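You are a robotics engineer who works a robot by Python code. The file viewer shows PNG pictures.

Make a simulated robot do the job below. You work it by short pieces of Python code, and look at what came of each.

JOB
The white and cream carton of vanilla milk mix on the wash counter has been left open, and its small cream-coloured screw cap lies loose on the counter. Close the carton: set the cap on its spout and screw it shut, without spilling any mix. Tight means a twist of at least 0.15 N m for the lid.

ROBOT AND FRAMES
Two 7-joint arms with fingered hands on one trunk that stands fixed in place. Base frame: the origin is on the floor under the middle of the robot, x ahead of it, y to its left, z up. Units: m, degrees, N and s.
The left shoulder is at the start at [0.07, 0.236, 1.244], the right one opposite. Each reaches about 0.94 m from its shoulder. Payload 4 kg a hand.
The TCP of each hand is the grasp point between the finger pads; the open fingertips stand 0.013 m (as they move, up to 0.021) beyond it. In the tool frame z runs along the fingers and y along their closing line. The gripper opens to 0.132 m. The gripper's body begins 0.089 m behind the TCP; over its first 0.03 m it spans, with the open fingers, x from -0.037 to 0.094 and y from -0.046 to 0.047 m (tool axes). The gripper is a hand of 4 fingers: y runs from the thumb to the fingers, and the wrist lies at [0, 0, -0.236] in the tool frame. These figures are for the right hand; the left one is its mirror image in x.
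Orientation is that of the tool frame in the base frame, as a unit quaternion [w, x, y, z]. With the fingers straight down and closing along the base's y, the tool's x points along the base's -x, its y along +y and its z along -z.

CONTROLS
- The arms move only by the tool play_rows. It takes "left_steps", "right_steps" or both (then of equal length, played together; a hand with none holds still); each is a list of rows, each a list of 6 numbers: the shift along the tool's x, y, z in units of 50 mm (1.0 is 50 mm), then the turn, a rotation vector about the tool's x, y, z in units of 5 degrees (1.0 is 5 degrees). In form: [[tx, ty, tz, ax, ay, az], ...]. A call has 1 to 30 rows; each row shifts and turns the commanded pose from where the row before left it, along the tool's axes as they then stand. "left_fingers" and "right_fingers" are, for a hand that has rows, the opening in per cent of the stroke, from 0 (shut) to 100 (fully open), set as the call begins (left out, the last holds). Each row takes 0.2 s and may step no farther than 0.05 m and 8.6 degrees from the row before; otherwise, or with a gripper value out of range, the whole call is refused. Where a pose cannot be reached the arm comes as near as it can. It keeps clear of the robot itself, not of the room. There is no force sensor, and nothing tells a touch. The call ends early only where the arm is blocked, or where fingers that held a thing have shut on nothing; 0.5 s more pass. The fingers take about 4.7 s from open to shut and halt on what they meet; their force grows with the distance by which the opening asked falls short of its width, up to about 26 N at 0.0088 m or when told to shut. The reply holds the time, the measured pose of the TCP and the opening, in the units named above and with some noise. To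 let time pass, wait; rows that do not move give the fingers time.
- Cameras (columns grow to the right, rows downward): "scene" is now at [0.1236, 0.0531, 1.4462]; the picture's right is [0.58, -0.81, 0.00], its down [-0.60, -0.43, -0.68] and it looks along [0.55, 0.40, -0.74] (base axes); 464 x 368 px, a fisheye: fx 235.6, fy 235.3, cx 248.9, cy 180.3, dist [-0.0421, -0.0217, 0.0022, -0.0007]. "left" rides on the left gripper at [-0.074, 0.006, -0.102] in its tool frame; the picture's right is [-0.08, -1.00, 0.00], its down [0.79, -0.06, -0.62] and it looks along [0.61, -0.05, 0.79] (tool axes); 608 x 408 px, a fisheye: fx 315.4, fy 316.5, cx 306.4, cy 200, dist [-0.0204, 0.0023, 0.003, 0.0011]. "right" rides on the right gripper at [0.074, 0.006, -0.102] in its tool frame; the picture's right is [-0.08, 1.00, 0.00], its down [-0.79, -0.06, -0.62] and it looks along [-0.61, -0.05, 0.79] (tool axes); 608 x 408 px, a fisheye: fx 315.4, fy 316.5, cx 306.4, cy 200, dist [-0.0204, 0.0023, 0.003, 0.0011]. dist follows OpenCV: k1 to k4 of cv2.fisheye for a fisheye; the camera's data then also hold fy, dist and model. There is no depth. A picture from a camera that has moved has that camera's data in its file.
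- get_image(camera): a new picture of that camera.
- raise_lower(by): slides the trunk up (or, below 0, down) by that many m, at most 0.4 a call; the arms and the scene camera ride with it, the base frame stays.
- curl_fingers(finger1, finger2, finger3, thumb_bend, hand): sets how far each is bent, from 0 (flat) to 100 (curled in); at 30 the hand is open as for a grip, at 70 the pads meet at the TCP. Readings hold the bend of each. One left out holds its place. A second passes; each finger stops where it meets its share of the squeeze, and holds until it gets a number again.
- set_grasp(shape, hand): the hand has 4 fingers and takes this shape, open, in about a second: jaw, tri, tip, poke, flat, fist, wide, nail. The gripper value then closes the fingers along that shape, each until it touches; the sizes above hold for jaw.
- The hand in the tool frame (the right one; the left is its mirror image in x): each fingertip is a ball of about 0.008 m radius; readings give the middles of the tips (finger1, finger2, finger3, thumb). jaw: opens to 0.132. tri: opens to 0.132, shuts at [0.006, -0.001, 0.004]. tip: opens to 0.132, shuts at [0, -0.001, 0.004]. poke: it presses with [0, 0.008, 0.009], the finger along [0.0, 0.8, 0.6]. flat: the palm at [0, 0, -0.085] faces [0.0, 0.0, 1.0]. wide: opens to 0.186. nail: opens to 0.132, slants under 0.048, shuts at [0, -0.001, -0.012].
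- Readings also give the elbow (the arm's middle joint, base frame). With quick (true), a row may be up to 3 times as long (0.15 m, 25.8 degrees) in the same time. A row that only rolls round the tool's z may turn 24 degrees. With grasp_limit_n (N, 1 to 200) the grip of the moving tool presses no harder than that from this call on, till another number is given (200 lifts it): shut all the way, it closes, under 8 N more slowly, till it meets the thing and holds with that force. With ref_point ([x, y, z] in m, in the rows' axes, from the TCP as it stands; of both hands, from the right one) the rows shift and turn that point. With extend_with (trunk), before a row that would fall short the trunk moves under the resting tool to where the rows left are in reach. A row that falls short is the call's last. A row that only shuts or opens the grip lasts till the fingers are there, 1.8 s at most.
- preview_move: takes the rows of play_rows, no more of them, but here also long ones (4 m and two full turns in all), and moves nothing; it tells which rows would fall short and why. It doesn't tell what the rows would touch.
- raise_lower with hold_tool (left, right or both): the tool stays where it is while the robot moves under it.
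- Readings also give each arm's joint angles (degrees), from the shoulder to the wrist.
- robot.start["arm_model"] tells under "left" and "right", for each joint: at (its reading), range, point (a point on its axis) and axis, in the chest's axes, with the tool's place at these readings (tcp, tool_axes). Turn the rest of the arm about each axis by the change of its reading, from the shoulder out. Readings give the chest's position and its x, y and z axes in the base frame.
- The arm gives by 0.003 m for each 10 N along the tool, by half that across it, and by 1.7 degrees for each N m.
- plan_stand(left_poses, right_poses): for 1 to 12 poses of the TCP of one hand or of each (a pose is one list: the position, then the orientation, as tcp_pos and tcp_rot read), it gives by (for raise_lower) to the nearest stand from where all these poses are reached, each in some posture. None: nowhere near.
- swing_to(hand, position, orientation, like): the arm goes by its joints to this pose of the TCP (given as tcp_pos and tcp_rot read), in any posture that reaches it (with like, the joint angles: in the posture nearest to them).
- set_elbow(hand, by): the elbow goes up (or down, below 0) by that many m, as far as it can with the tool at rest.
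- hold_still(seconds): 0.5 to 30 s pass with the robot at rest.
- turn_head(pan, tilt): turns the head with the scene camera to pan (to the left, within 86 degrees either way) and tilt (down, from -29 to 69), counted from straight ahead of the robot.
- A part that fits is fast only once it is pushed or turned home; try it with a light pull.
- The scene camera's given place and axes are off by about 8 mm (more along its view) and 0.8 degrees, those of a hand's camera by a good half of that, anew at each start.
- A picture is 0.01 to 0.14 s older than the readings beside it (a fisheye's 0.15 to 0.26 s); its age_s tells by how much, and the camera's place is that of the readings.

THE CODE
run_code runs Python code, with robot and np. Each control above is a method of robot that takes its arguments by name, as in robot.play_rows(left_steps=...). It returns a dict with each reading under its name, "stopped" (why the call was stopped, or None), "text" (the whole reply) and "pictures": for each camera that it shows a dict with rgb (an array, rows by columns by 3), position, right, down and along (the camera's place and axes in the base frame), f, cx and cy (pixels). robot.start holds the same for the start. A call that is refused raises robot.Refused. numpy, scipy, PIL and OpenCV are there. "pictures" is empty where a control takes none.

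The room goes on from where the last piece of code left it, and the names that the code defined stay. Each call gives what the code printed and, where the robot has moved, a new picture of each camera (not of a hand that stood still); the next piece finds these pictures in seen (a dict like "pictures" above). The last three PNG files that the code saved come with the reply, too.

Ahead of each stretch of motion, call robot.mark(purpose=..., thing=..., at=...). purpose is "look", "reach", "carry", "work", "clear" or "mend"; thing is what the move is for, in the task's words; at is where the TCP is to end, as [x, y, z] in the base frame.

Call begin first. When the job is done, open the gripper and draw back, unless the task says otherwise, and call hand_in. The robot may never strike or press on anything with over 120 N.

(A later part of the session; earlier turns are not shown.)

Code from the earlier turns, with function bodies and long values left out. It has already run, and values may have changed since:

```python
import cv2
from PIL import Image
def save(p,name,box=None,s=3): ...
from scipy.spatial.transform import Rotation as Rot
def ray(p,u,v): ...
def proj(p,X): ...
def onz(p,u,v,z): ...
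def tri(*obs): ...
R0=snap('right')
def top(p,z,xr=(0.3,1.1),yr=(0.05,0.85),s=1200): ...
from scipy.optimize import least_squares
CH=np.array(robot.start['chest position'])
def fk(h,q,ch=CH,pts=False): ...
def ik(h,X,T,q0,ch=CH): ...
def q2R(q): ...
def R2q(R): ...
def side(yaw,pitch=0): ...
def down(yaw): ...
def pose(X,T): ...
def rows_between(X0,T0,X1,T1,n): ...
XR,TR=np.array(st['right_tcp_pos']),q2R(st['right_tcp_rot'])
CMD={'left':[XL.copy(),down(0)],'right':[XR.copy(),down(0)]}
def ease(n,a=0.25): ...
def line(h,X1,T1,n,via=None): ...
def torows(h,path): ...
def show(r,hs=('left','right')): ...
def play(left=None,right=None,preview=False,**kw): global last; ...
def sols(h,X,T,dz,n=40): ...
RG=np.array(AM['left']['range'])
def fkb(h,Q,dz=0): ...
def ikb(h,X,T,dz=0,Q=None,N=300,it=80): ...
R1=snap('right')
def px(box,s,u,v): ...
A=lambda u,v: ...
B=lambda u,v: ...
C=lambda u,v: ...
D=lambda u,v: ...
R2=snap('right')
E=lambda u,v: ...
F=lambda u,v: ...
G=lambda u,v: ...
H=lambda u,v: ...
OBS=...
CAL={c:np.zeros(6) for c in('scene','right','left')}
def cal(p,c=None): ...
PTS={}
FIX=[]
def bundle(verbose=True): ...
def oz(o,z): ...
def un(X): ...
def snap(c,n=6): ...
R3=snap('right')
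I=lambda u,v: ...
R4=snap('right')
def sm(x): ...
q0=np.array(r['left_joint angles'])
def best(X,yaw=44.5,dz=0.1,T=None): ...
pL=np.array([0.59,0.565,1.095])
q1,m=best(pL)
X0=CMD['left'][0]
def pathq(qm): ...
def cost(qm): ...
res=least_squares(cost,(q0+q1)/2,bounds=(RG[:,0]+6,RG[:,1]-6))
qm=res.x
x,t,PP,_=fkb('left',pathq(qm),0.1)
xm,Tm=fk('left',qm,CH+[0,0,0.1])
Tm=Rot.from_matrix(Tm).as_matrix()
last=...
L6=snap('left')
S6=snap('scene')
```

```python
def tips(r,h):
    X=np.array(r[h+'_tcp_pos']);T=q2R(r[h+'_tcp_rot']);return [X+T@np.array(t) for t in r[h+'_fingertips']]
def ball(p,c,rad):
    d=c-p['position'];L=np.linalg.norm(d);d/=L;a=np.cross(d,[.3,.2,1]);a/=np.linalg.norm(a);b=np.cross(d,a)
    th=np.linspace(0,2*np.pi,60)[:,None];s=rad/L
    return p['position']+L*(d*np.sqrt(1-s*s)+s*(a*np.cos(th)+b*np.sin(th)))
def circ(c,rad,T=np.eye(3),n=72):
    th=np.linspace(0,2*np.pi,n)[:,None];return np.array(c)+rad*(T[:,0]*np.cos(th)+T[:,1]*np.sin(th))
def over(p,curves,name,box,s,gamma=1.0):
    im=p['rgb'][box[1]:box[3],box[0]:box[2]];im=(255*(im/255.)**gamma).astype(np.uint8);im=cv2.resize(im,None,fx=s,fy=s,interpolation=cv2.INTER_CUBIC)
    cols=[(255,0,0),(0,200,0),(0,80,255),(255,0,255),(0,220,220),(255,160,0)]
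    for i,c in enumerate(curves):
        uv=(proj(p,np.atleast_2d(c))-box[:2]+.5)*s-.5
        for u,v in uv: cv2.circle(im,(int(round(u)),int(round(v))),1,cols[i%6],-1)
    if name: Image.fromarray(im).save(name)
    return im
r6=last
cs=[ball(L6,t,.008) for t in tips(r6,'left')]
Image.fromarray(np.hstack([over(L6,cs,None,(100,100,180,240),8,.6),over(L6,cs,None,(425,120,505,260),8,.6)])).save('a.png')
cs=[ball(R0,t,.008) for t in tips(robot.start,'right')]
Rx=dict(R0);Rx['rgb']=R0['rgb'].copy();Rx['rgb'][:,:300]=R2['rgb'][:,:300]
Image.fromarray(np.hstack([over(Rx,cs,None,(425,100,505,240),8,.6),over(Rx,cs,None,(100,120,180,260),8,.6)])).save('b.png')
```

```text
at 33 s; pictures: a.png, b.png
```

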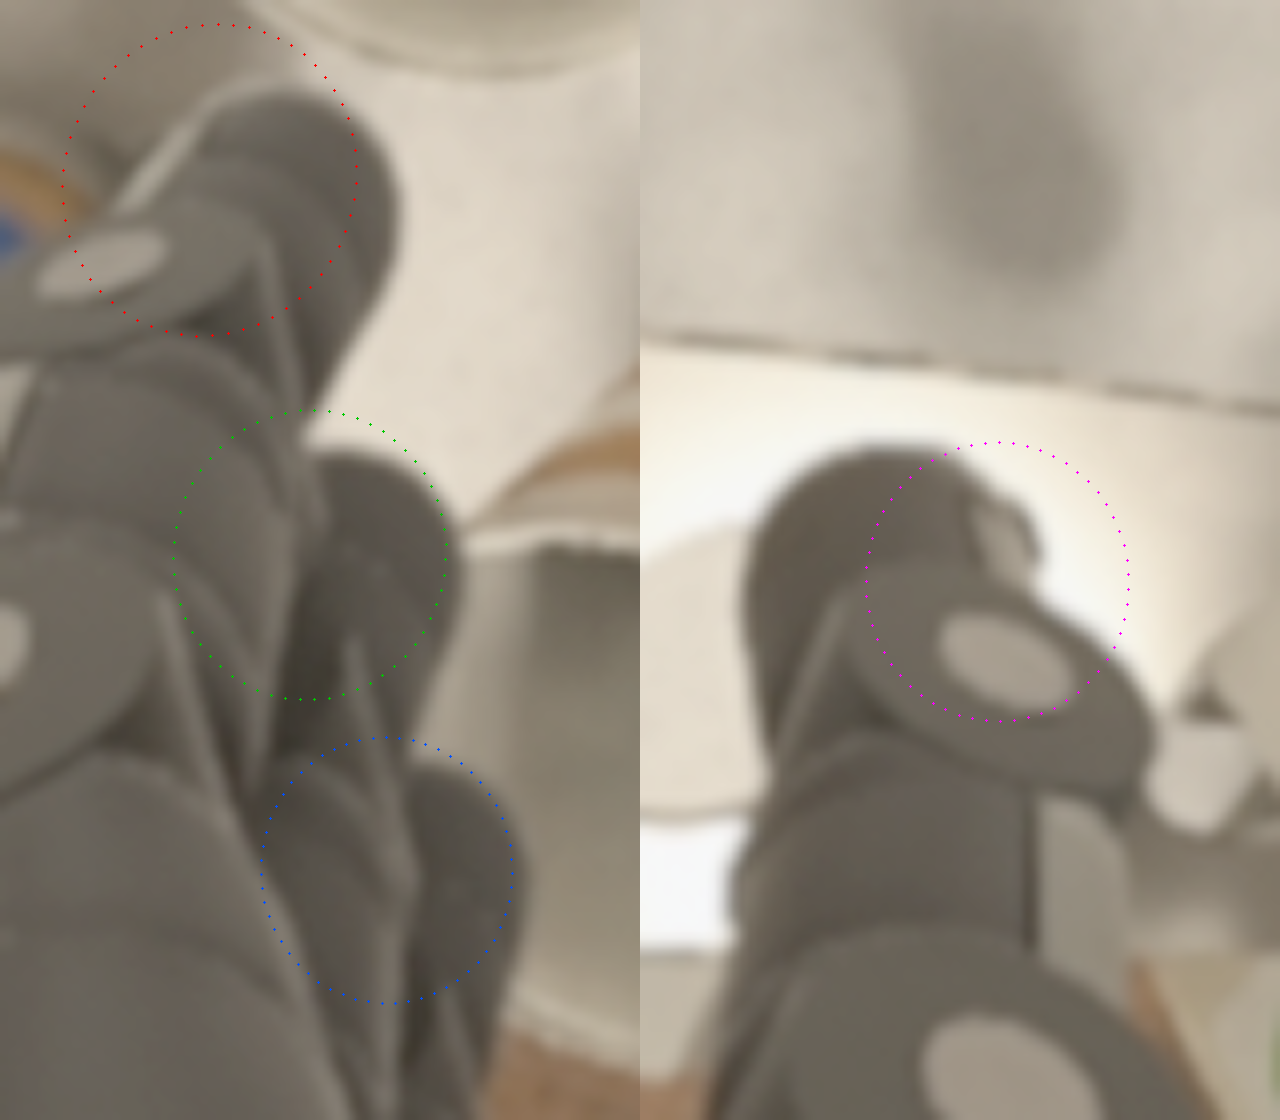

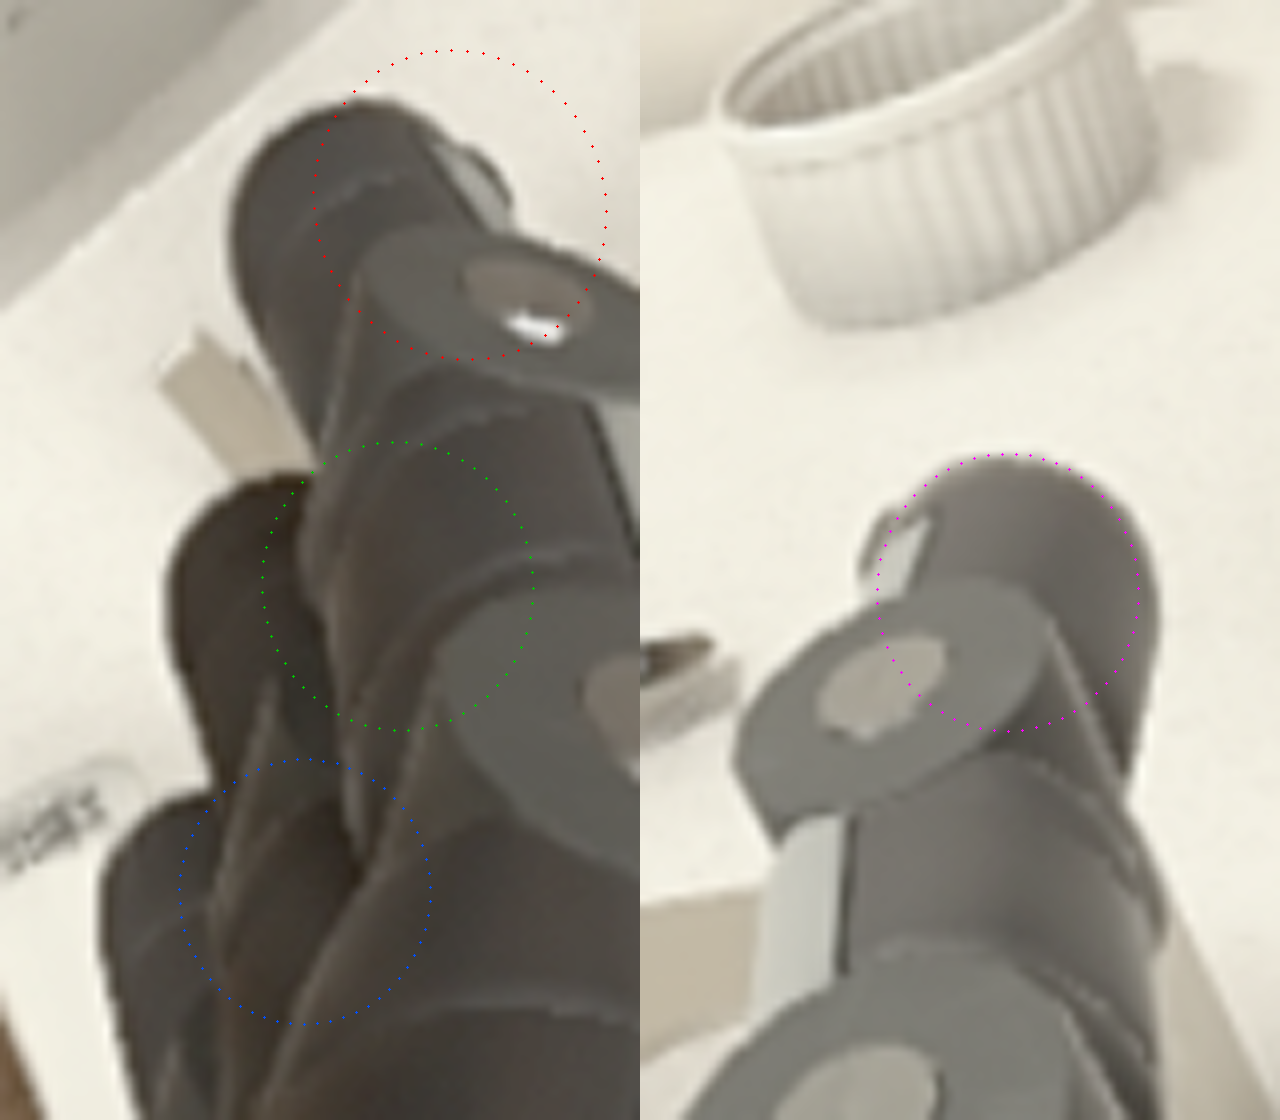

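```python
J=lambda u,v:(L6,*px((260,45),14,u,v));K=lambda u,v:(L6,*px((100,0),5,u,v));M_=lambda u,v:(L6,*px((420,120),5,u,v))
OBS['cap']=[J(487,390),B(677,480)]
OBS['standBL'].append(K(966,758));OBS['standFL'].append(K(942,1168));OBS['hole1'].append(K(1222,990))
OBS['footFL'].append(K(868,993));OBS['footBR'].append(M_(578,80));OBS['standBR'].append(M_(652,287))
OBS['footBL']=[J(210,792),G(140,598),C(130,708)]
def bundle(verbose=True,names=None):
    names=names or list(OBS);cams=list(CAL)
    views=[]
    for n in names:
        for p,u,v in OBS[n]:
            if not any(p is q for q in views): views.append(p)
    vi=lambda p:[i for i,q in enumerate(views) if q is p][0]
    ob=[[(i,u,v) for i,n in enumerate(names) for p,u,v in OBS[n] if p is q] for q in views]
    nv=len(views);o1=18+6*nv
    x0=np.r_[np.zeros(o1),np.concatenate([PTS[n] if n in PTS else tri(*OBS[n])[0] for n in names])]
    def f(x):
        cs={c:x[6*i:6*i+6] for i,c in enumerate(cams)};out=[];P=x[o1:].reshape(-1,3)
        for j,p in enumerate(views):
            o=np.array(ob[j]);d=x[18+6*j:24+6*j]
            out+=list(((proj(cal(p,cs[p['cam']]+d),P[o[:,0].astype(int)])-o[:,1:])/0.6).ravel())
            out+=list(d[:3]/0.0008)+list(d[3:]/np.radians(.12))
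        for p,X,du,dv,su,sv in FIX: out+=list((proj(cal(p,cs[p['cam']]),X)-proj(p,X)-[du,dv])/[su,sv])
        for c in cams:
            k=1 if c=='scene' else .55
            out+=list(cs[c][:3]/(k*np.array([.004,.004,.008])))+list(cs[c][3:]/np.radians(.55*k))
        return np.array(out)
    r=least_squares(f,x0,loss='soft_l1',f_scale=2.5,x_scale=0.01)
    for i,c in enumerate(cams): CAL[c]=r.x[6*i:6*i+6];print(c,(CAL[c][:3]*1000).round(1),np.degrees(CAL[c][3:]).round(2))
    for j,p in enumerate(views): p['d']=r.x[18+6*j:24+6*j]
    for i,n in enumerate(names):
        PTS[n]=r.x[o1+3*i:o1+3+3*i]
        if verbose: print(n,PTS[n],[round(float(np.linalg.norm(proj(cal(p,CAL[p['cam']]+p['d']),PTS[n])-[u,v])),1) for p,u,v in OBS[n]])
FIX=[(L6,np.array(r6['left_tcp_pos']),-7.5,2,2,4),(R0,XR,-5.3,2,2,4)]
bundle()
print('cap',un(PTS['cap']),'dia',np.linalg.norm(oz(J(298,390),PTS['cap'][2])-oz(J(678,390),PTS['cap'][2])))
print('stand',un(PTS['standBL']),un(PTS['footBL']))
c=tri((cal(R1),*B(255,208)[1:]),(cal(L6),*K(305,293)[1:]));print('cup',c,un(c[0]),un(oz(K(545,290),c[0][2])))
```

```text
scene [ 0.6 -0.9  9. ] [-0.11 -0.14  0.12]
right [ 2.   0.5 -5.1] [ 0.26  0.06 -0.09]
left [ 2.4 -0.4 -9.5] [0.06 0.23 0.1 ]
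spout [0.8566 0.2633 1.112 ] [0.2, 1.0, 0.4, 0.1, 0.2]
FarL [0.8826 0.3105 1.1007] [0.1, 0.4, 0.5, 0.2, 0.2]
FarR [0.9095 0.2588 1.1011] [0.2, 0.5, 0.2, 0.2]
NearR [0.831  0.2168 1.1006] [0.8, 0.6, 0.5, 0.1, 0.4]
NearL [0.8036 0.2677 1.1008] [0.3, 0.7, 0.6, 0.3]
flap [0.8151 0.2416 1.0733] [0.4, 0.5, 0.4]
barcode [0.8174 0.2424 0.9275] [0.3, 0.5, 0.6, 0.2, 0.5]
standBL [0.5574 0.5367 0.9849] [0.3, 0.0, 0.3, 0.2, 0.2]
standFL [0.4937 0.4734 0.9848] [0.2, 0.6, 0.4]
standBR [0.7502 0.3421 0.9835] [0.5, 0.2, 0.5, 0.6]
hole1 [0.5597 0.4724 0.9845] [0.5, 0.1, 0.1, 0.5, 0.3]
hole2 [0.6233 0.409  0.9822] [0.4, 0.4, 0.3, 0.4]
hole3 [0.6844 0.3445 0.984 ] [0.1, 0.1]
spoon [0.6459 0.6413 0.9115] [0.6, 0.3, 0.4, 0.4]
corner [0.7585 0.1262 0.9121] [0.2, 0.1, 0.0]
footFL [0.4688 0.4769 0.9121] [0.2, 0.2, 0.1, 0.1]
footBR [0.7763 0.3377 0.9125] [0.3, 0.5, 0.4]
footFR [0.6921 0.2567 0.9117] [0.5, 0.3, 0.4]
cap [0.5892 0.5722 0.9221] [0.2, 0.5]
footBL [0.5533 0.5616 0.9127] [0.0, 0.0, 0.1]
cap [0.0043 0.8213] dia 0.02449894702990827
stand [0.0074 0.7737] [-0.0132  0.7883]
cup (array([0.5408, 0.6613, 0.9901]), [0.0011189454906445353, 0.0011189454906446255]) [-0.0932  0.8491] [-0.0553  0.8487]
at 33 s; pictures: none, as the robot has not moved
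```

```python
def intool(p,u,v,X,T,x):
    o,d=ray(cal(p),u,v);o=T.T@(o-X);d=T.T@d;return o+d*(x-o[0])/d[0]
Rr=dict(R0)
for nm,p,pts in [('open',R0,[(507,190),(491,139),(127,261),(130,207)]),('b44',R3,[(509,193),(463,137),(116,265),(162,205)]),('b56',R4,[(487,186),(426,131),(123,261)])]:
    print(nm,[intool(R0,u,v,XR,TR,0.033 if u>300 else 0.011) for u,v in pts])
print('outer',intool(R0,536,200,XR,TR,0.033),intool(R0,539,203,XR,TR,0.033),intool(R0,516,197,XR,TR,0.033))
save(S6,'a.png',(170,70,250,145),12)
save(R4,'b.png',(360,100,560,408),4)
```

```text
open [array([ 0.033 ,  0.0548, -0.0513]), array([ 0.033 ,  0.0645, -0.0241]), array([ 0.011 , -0.0552, -0.0481]), array([ 0.011 , -0.0679, -0.0194])]
b44 [array([ 0.033 ,  0.0547, -0.0525]), array([ 0.033 ,  0.0543, -0.0228]), array([ 0.011 , -0.0591, -0.05  ]), array([ 0.011 , -0.0523, -0.0195])]
b56 [array([ 0.033 ,  0.0496, -0.0492]), array([ 0.033 ,  0.0428, -0.0183]), array([ 0.011 , -0.0569, -0.0482])]
outer [ 0.033   0.0617 -0.056 ] [ 0.033   0.062  -0.0572] [ 0.033   0.056  -0.0543]
at 33 s; pictures: a.png, b.png
```

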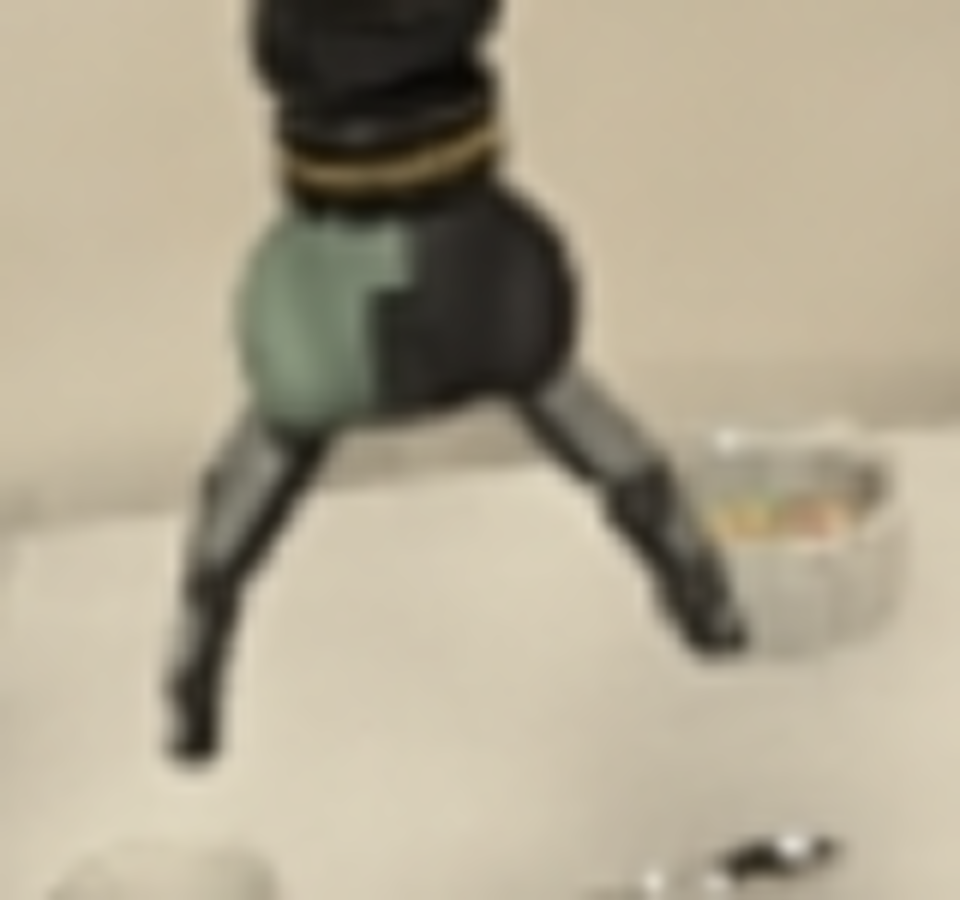

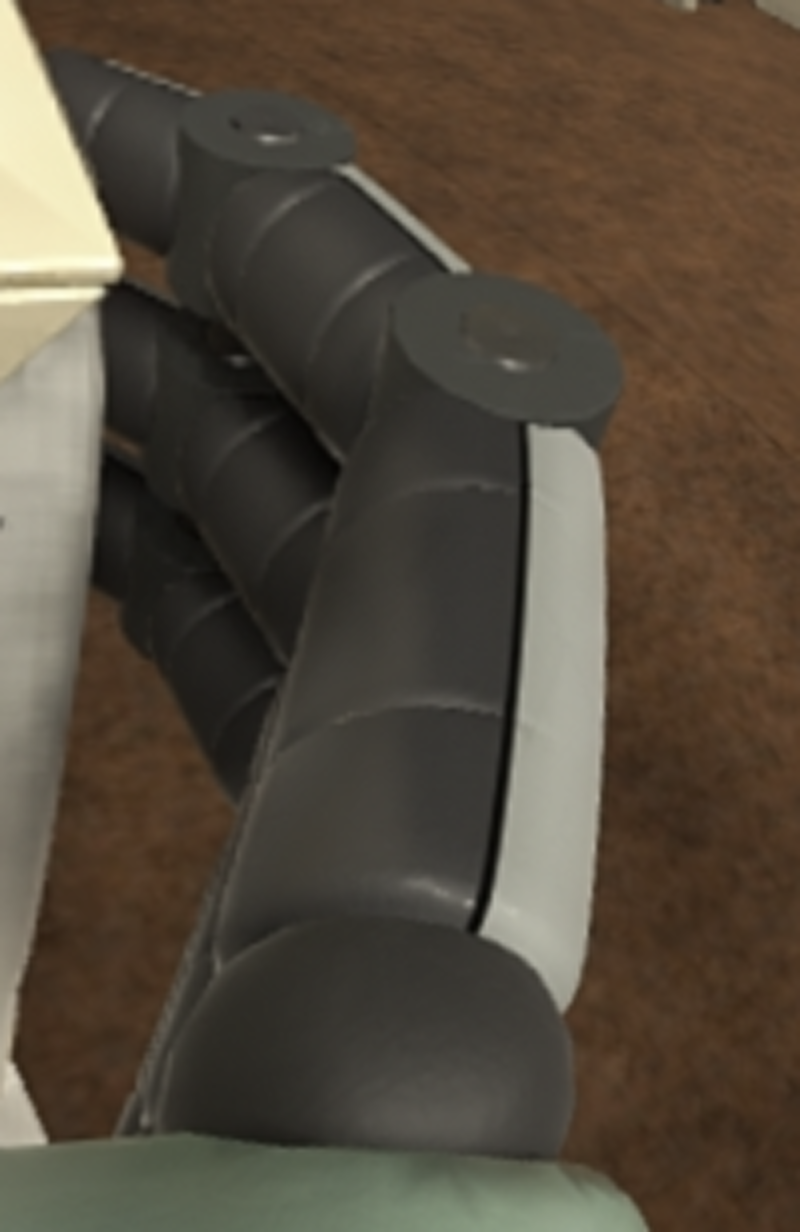

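```python
YAW=44.5
def yline(X1,yaw1,n,via=None,a=0.25):
    X0,T0=CMD['left'];X1=np.array(X1,float);out=[]
    for s in ease(n,a):
        X=X0+(X1-X0)*s if via is None else (1-s)**2*X0+2*s*(1-s)*np.array(via)+s*s*X1
        out.append((X,down(YAW+(yaw1-YAW)*s)))
    return out
CAP=PTS['cap'].copy()
g=np.array([CAP[0]-.001,CAP[1]-.001,1.03])
p=yline(g,249.5,30,a=0.15)
t=play(p,preview=True)
if 'every row' in t:
    robot.mark(purpose='reach',thing='cap',at=[float(CAP[0]),float(CAP[1]),0.923])
    r=robot.set_grasp(shape='tip',hand='left');print(r['left_fingertips'],r['left_bend'])
    r=play(p,left_fingers=32);YAW=249.5
```

```text
every row is in reach
left fingertips at the last pose, as now bent (base frame): [[0.65, 0.523, 1.026], [0.658, 0.545, 1.026], [0.666, 0.566, 1.026], [0.517, 0.597, 1.027]]
[[-0.0232, 0.1014, -0.0109], [0.0, 0.0737, 0.0053], [0.023, 0.1011, -0.0112], [0.0003, -0.0763, 0.004]] [2.0, 30.0, 2.0, 26.0]
t 40.1 stopped None chest [0.0057, 0.0042, 1.3418]
left [0.5893 0.5702 1.0294] err mm [ 1.1 -1.  -0.6] deg [-0.07  0.09 -0.12] open 0.0424 [1.0, 57.0, 1.0, 57.0] 
   q [102.7, 50.2, -120.5, 48.3, -79.6, 19.7, 67.3] elbow [0.3099, 0.486, 1.3805] 
   tips [[-0.0235, 0.1032, -0.0115], [0.0, 0.0298, 0.0049], [0.0221, 0.1021, -0.0126], [0.0005, -0.0303, 0.0039]]
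right [0.7058 0.215  1.0646] err mm [-0.7 -1.5  3.1] deg [0.08 0.02 0.24] open 0.0537 [56.0, 56.0, 56.0, 52.0] 
   q [52.3, 0.5, -91.5, 68.6, 38.8, -27.9, 140.5] elbow [0.3427, -0.206, 1.1284] 
   tips [[0.0222, 0.0326, 0.0051], [-0.0001, 0.0323, 0.0056], [-0.023, 0.0319, 0.0052], [0.0001, -0.0399, 0.0032]]
at 40 s; pictures: scene, right, left
```

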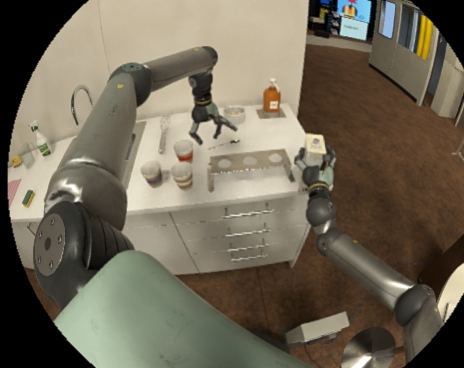

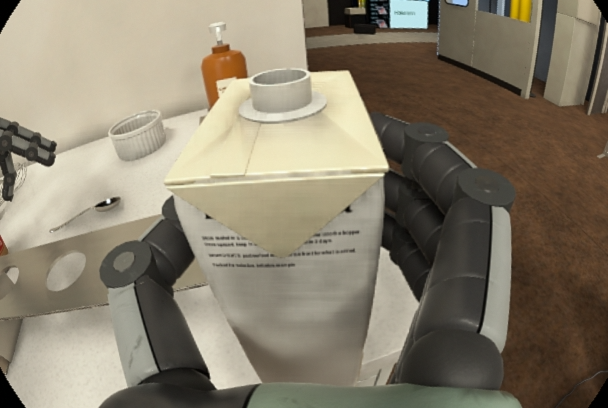

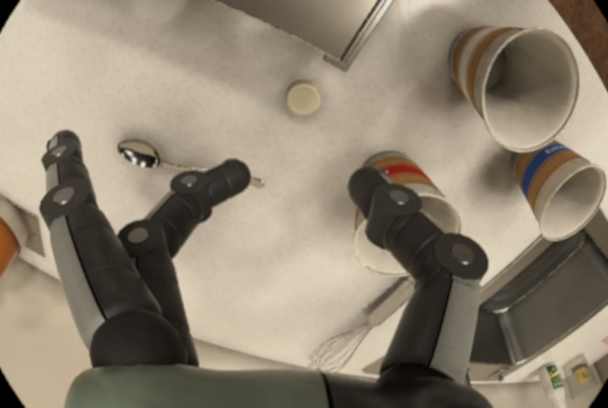

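```python
L7=snap('left');r7=last
over(cal(L7),[circ(CAP,.01225),circ(CAP-[0,0,.012],.01225),PTS['footBL'],PTS['standBL'],PTS['spoon']],'a.png',(230,0,410,200),7);
```

```text
at 40 s; pictures: a.png
```

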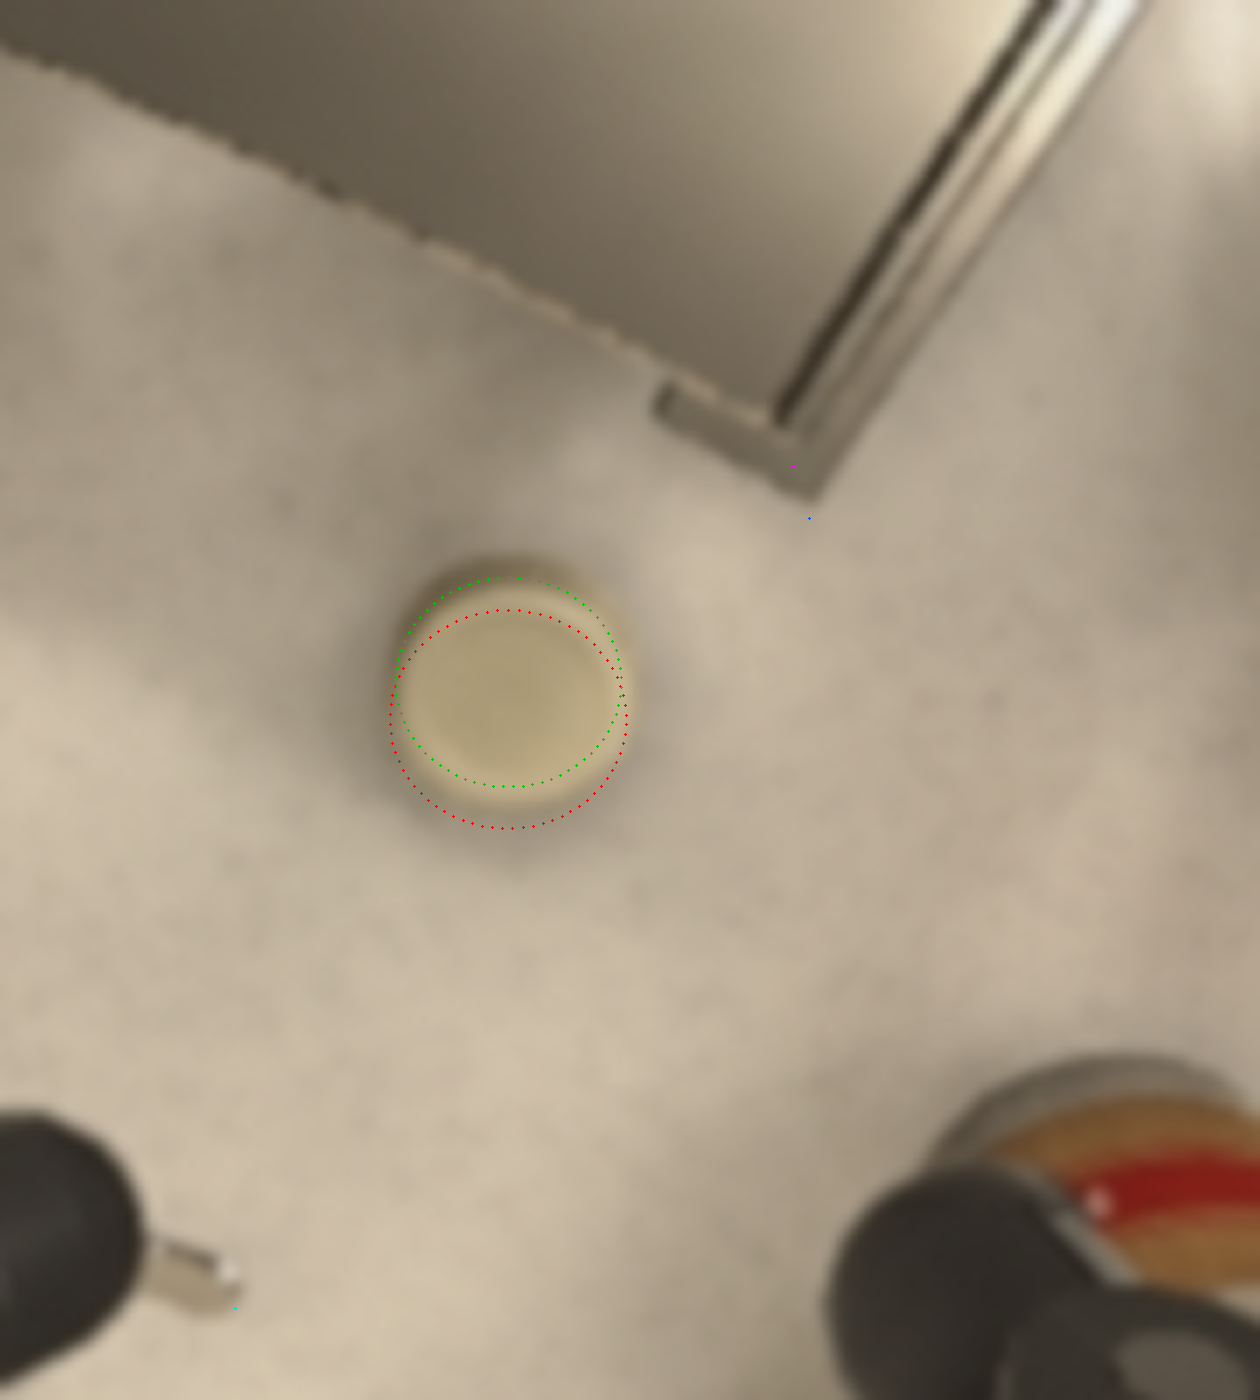

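```python
N_=lambda u,v:(L7,*px((230,0),7,u,v))
OBS['cap'].append(N_(514,696));OBS['footBL'].append(N_(815,503));OBS['spoon'].append(N_(233,1298));OBS['standBL'].append(N_(795,437))
bundle()
CAP=PTS['cap'].copy()
e=np.array(last['left_tcp_pos'])-CMD['left'][0]
g=np.array([CAP[0],CAP[1],0.948])-e
p=yline(g,YAW,8)
t=play(p,preview=True)
if 'every row' in t: r=play(p)
```

```text
scene [ 0.9 -0.8  9.3] [-0.11 -0.14  0.1 ]
right [ 2.1  0.6 -5.2] [ 0.24  0.04 -0.14]
left [ 2.4  0.1 -8.5] [0.05 0.26 0.01]
spout [0.8563 0.2631 1.1119] [0.2, 1.0, 0.4, 0.1, 0.2]
FarL [0.8822 0.3104 1.1006] [0.1, 0.4, 0.5, 0.2, 0.2]
FarR [0.9092 0.2587 1.101 ] [0.2, 0.5, 0.2, 0.2]
NearR [0.8308 0.2166 1.1005] [0.9, 0.6, 0.5, 0.1, 0.4]
NearL [0.8034 0.2674 1.1007] [0.3, 0.7, 0.6, 0.3]
flap [0.8148 0.2414 1.0732] [0.4, 0.5, 0.4]
barcode [0.8171 0.2421 0.9276] [0.2, 0.5, 0.6, 0.2, 0.5]
standBL [0.5571 0.5357 0.9849] [0.3, 0.1, 0.3, 0.3, 0.0, 0.1]
standFL [0.4935 0.4725 0.9849] [0.2, 0.6, 0.4]
standBR [0.7498 0.3418 0.9834] [0.5, 0.2, 0.5, 0.6]
hole1 [0.5594 0.4716 0.9846] [0.5, 0.0, 0.1, 0.5, 0.3]
hole2 [0.623  0.4086 0.9822] [0.4, 0.4, 0.3, 0.4]
hole3 [0.6842 0.3441 0.984 ] [0.1, 0.1]
spoon [0.6457 0.6408 0.9114] [0.7, 0.3, 0.4, 0.4, 0.1]
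corner [0.7587 0.1261 0.912 ] [0.2, 0.1, 0.0]
footFL [0.4686 0.4759 0.9124] [0.3, 0.2, 0.1, 0.1]
footBR [0.7759 0.3374 0.9124] [0.3, 0.5, 0.3]
footFR [0.6921 0.2564 0.9117] [0.5, 0.3, 0.4]
cap [0.5883 0.5711 0.9215] [0.1, 0.8, 0.2]
footBL [0.5529 0.5609 0.9135] [0.2, 0.1, 0.2, 0.2]
every row is in reach
left fingertips at the last pose, as now bent (base frame): [[0.676, 0.514, 0.961], [0.614, 0.562, 0.944], [0.692, 0.557, 0.961], [0.558, 0.583, 0.945]]
t 42.2 stopped None chest [0.0057, 0.0042, 1.3418]
left [0.5876 0.5728 0.9493] err mm [0.4 0.7 0.7] deg [-0.07  0.09 -0.12] open 0.0424 [1.0, 57.0, 1.0, 57.0] 
   q [92.1, 49.0, -118.4, 45.1, -71.1, 19.6, 68.4] elbow [0.3192, 0.4794, 1.34] 
   tips [[-0.0235, 0.1032, -0.0115], [0.0, 0.0298, 0.0049], [0.0221, 0.1021, -0.0126], [0.0005, -0.0303, 0.0039]]
right [0.7057 0.2149 1.0646] err mm [-0.8 -1.6  3.1] deg [-0.02  0.08 -0.01] open 0.0537 [56.0, 56.0, 56.0, 52.0] 
   q [52.3, 0.5, -91.5, 68.6, 38.8, -27.9, 140.5] elbow [0.3427, -0.206, 1.1284] 
   tips [[0.0222, 0.0326, 0.0051], [-0.0001, 0.0323, 0.0056], [-0.023, 0.0319, 0.0052], [0.0001, -0.0399, 0.0032]]
at 42 s; pictures: scene, right, left
```

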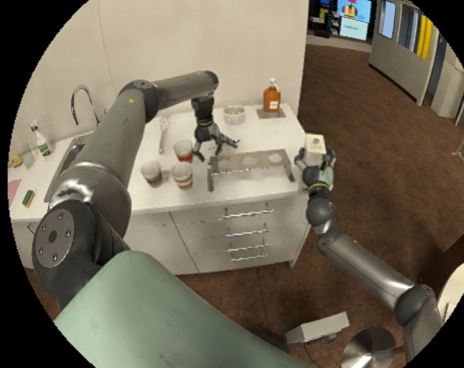

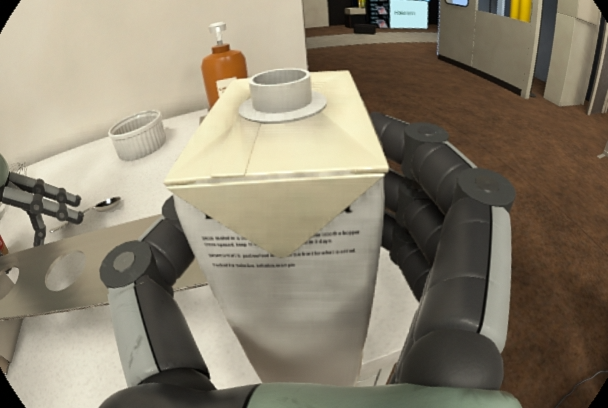

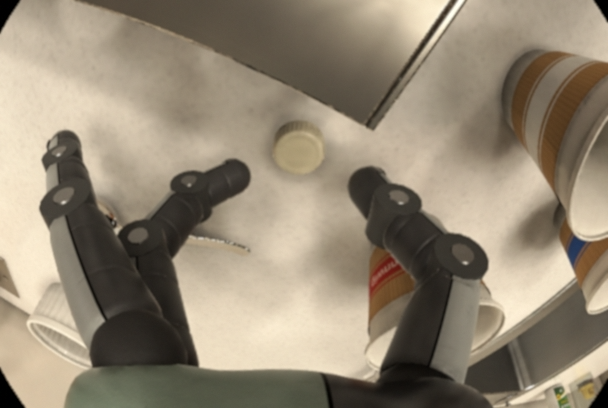

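```python
L8=snap('left');R8=snap('right');S8=snap('scene');r8=last
tp=tips(r8,'left')
over(cal(L8),[circ(CAP,.01225),circ(CAP-[0,0,.012],.01225),ball(cal(L8),tp[1],.008),ball(cal(L8),tp[3],.009),PTS['standBL'],PTS['spoon']],'a.png',(200,100,410,265),7);
over(cal(R8),[ball(cal(R8),t,.008) for t in tp]+[PTS['standBL'],PTS['spoon']],'b.png',(0,150,120,290),8);
```

```text
at 42 s; pictures: a.png, b.png
```

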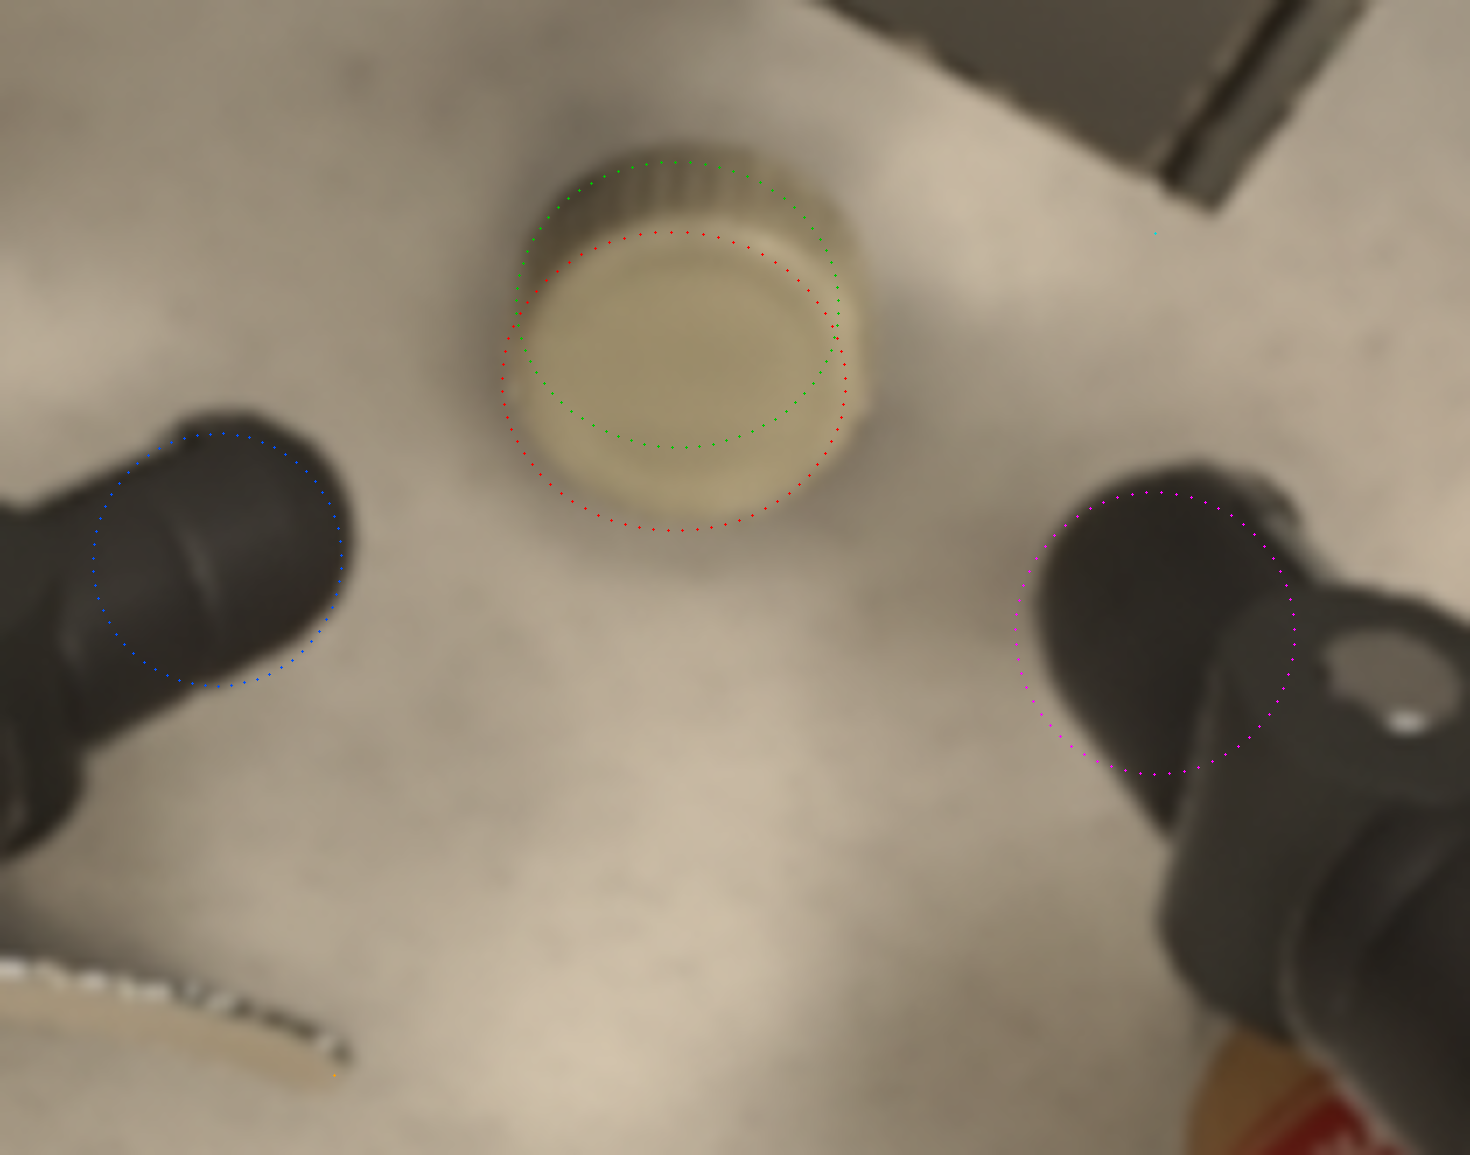

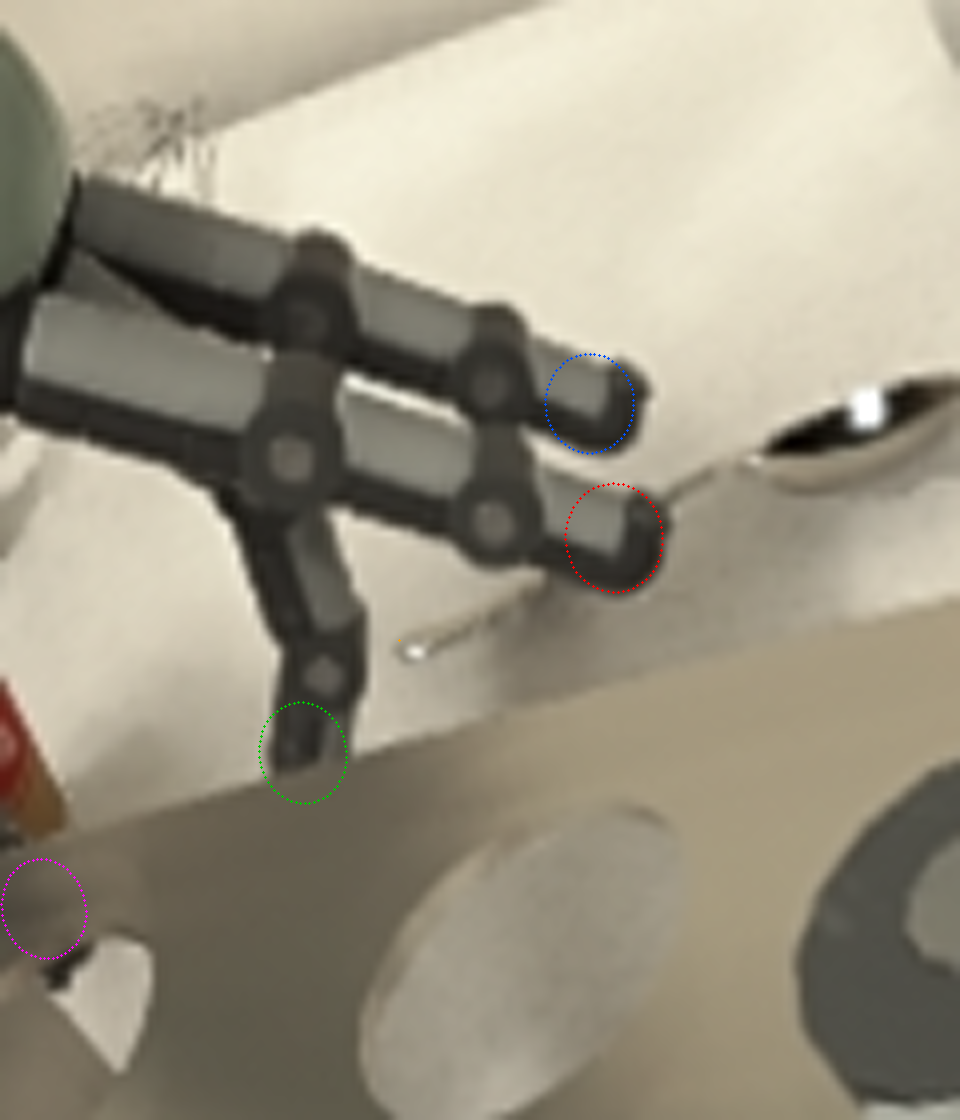

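```python
O_=lambda u,v:(L8,*px((200,100),7,u,v))
OBS['cap'].append(O_(692,363));OBS['spoon'].append(O_(345,1072))
FIX=[FIX[1]]
for t,o in ((tp[1],O_(233,543)),(tp[3],O_(1173,607))):
    d=np.array(o[1:])-proj(L8,t);FIX.append((L8,t,d[0],d[1],1.5,1.5))
bundle(False)
for n in('cap','spoon','footBL','corner'):print(n,PTS[n])
c8=cal(L8,CAL['left']+L8['d'])
CAPloc=oz(O_(692,363),PTS['cap'][2]);print(CAPloc)
over(c8,[circ(PTS['cap'],.01225),circ(PTS['cap']-[0,0,.012],.01225)],'a.png',(260,110,340,185),12);
CAP=(PTS['cap']+CAPloc)/2
e=np.array([0.0006,0.0002,0.0003])
g=np.array([CAP[0],CAP[1],CAP[2]-0.012+0.0132])-e;print(g,CMD['left'][0])
r=play(yline(g,YAW,6))
```

```text
scene [ 0.6 -0.9  8.6] [-0.08 -0.14  0.15]
right [ 2.   0.4 -6. ] [ 0.25  0.04 -0.08]
left [ 1.5  1.7 -8.8] [0.16 0.28 0.14]
cap [0.5881 0.571  0.9218]
spoon [0.6453 0.6402 0.9132]
footBL [0.5527 0.5609 0.9143]
corner [0.758  0.126  0.9128]
[0.5876 0.5705 0.9218]
[0.5872 0.5706 0.9227] [0.5872 0.5721 0.9486]
t 43.7 stopped None chest [0.0053, 0.0039, 1.3419]
left [0.5884 0.5705 0.9238] err mm [ 1.2 -0.1  1.1] deg [-0.07  0.09 -0.12] open 0.0427 [1.0, 58.0, 1.0, 57.0] 
   q [88.7, 47.8, -117.8, 43.1, -68.6, 19.9, 68.7] elbow [0.3216, 0.4733, 1.3254] 
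   tips [[-0.0235, 0.1032, -0.0115], [0.0, 0.0298, 0.0049], [0.0221, 0.1021, -0.0126], [0.0005, -0.0303, 0.0039]]
right [0.7054 0.2148 1.0647] err mm [-1.1 -1.7  3.2] deg [ 0.06  0.1  -0.09] open 0.0537 [56.0, 56.0, 56.0, 52.0] 
   q [52.3, 0.5, -91.5, 68.6, 38.8, -27.9, 140.4] elbow [0.3433, -0.2082, 1.1312] 
   tips [[0.0222, 0.0326, 0.0051], [-0.0001, 0.0323, 0.0056], [-0.023, 0.0319, 0.0052], [0.0001, -0.0399, 0.0032]]
at 44 s; pictures: scene, right, left, a.png
```

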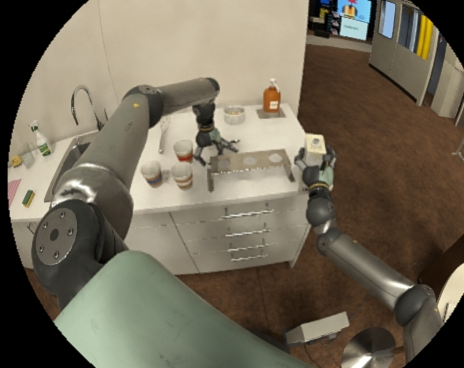

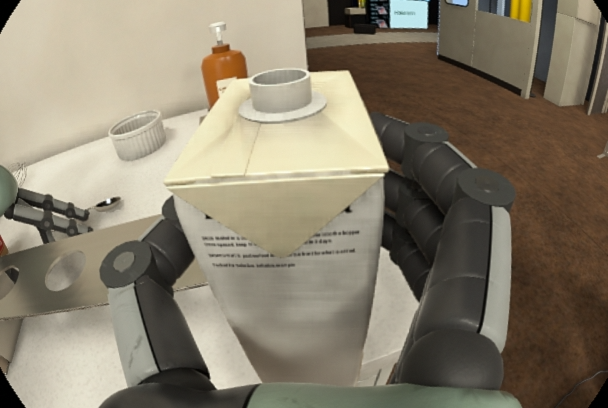

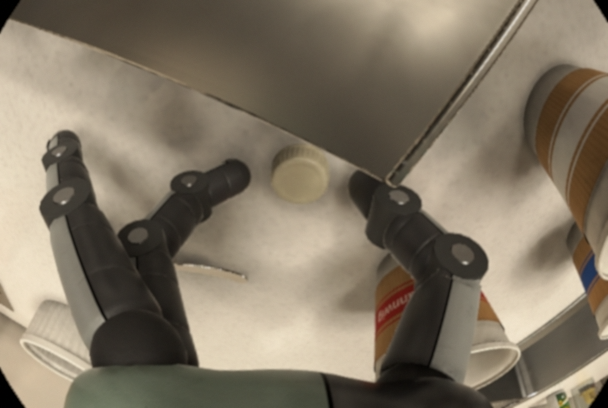

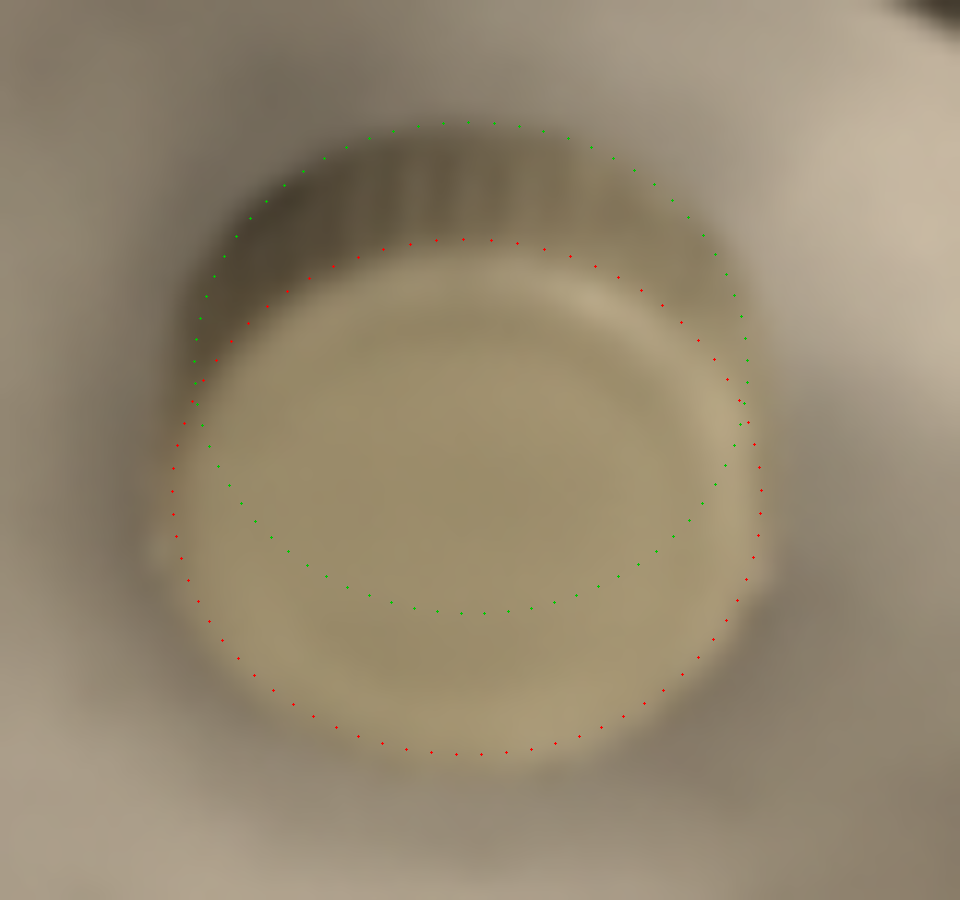

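```python
L9=snap('left');R9=snap('right');S9=snap('scene');r9=last
tp9=tips(r9,'left');c9=cal(L9)
over(c9,[circ(CAP,.01225),circ(CAP-[0,0,.012],.01225),ball(c9,tp9[1],.008),ball(c9,tp9[3],.009),np.linspace(tp9[1],tp9[3],60)],'a.png',(200,120,410,245),7,.7);
print(proj(c9,CAP),proj(c9,(tp9[1]+tp9[3])/2),tp9)
for p,rr in ((L6,r6),(L7,r7),(L8,r8),(L9,r9)):
    X=np.array(rr['left_tcp_pos']);T=q2R(rr['left_tcp_rot']);print(T.T@(p['position']-X),T.T@p['along'])
```

```text
[303.0597 185.4475] [302.1747 182.5949] [array([0.6767, 0.5122, 0.9352]), array([0.6163, 0.56  , 0.9189]), array([0.6918, 0.5552, 0.9362]), array([0.5602, 0.5816, 0.9199])]
[-0.072   0.0048 -0.1014] [ 0.6163 -0.0494  0.7859]
[-0.0719  0.0056 -0.1032] [ 0.6136 -0.0489  0.7881]
[-0.0743  0.0046 -0.1024] [ 0.6131 -0.0461  0.7886]
[-0.0748  0.0059 -0.102 ] [ 0.6155 -0.0475  0.7866]
at 44 s; pictures: a.png
```

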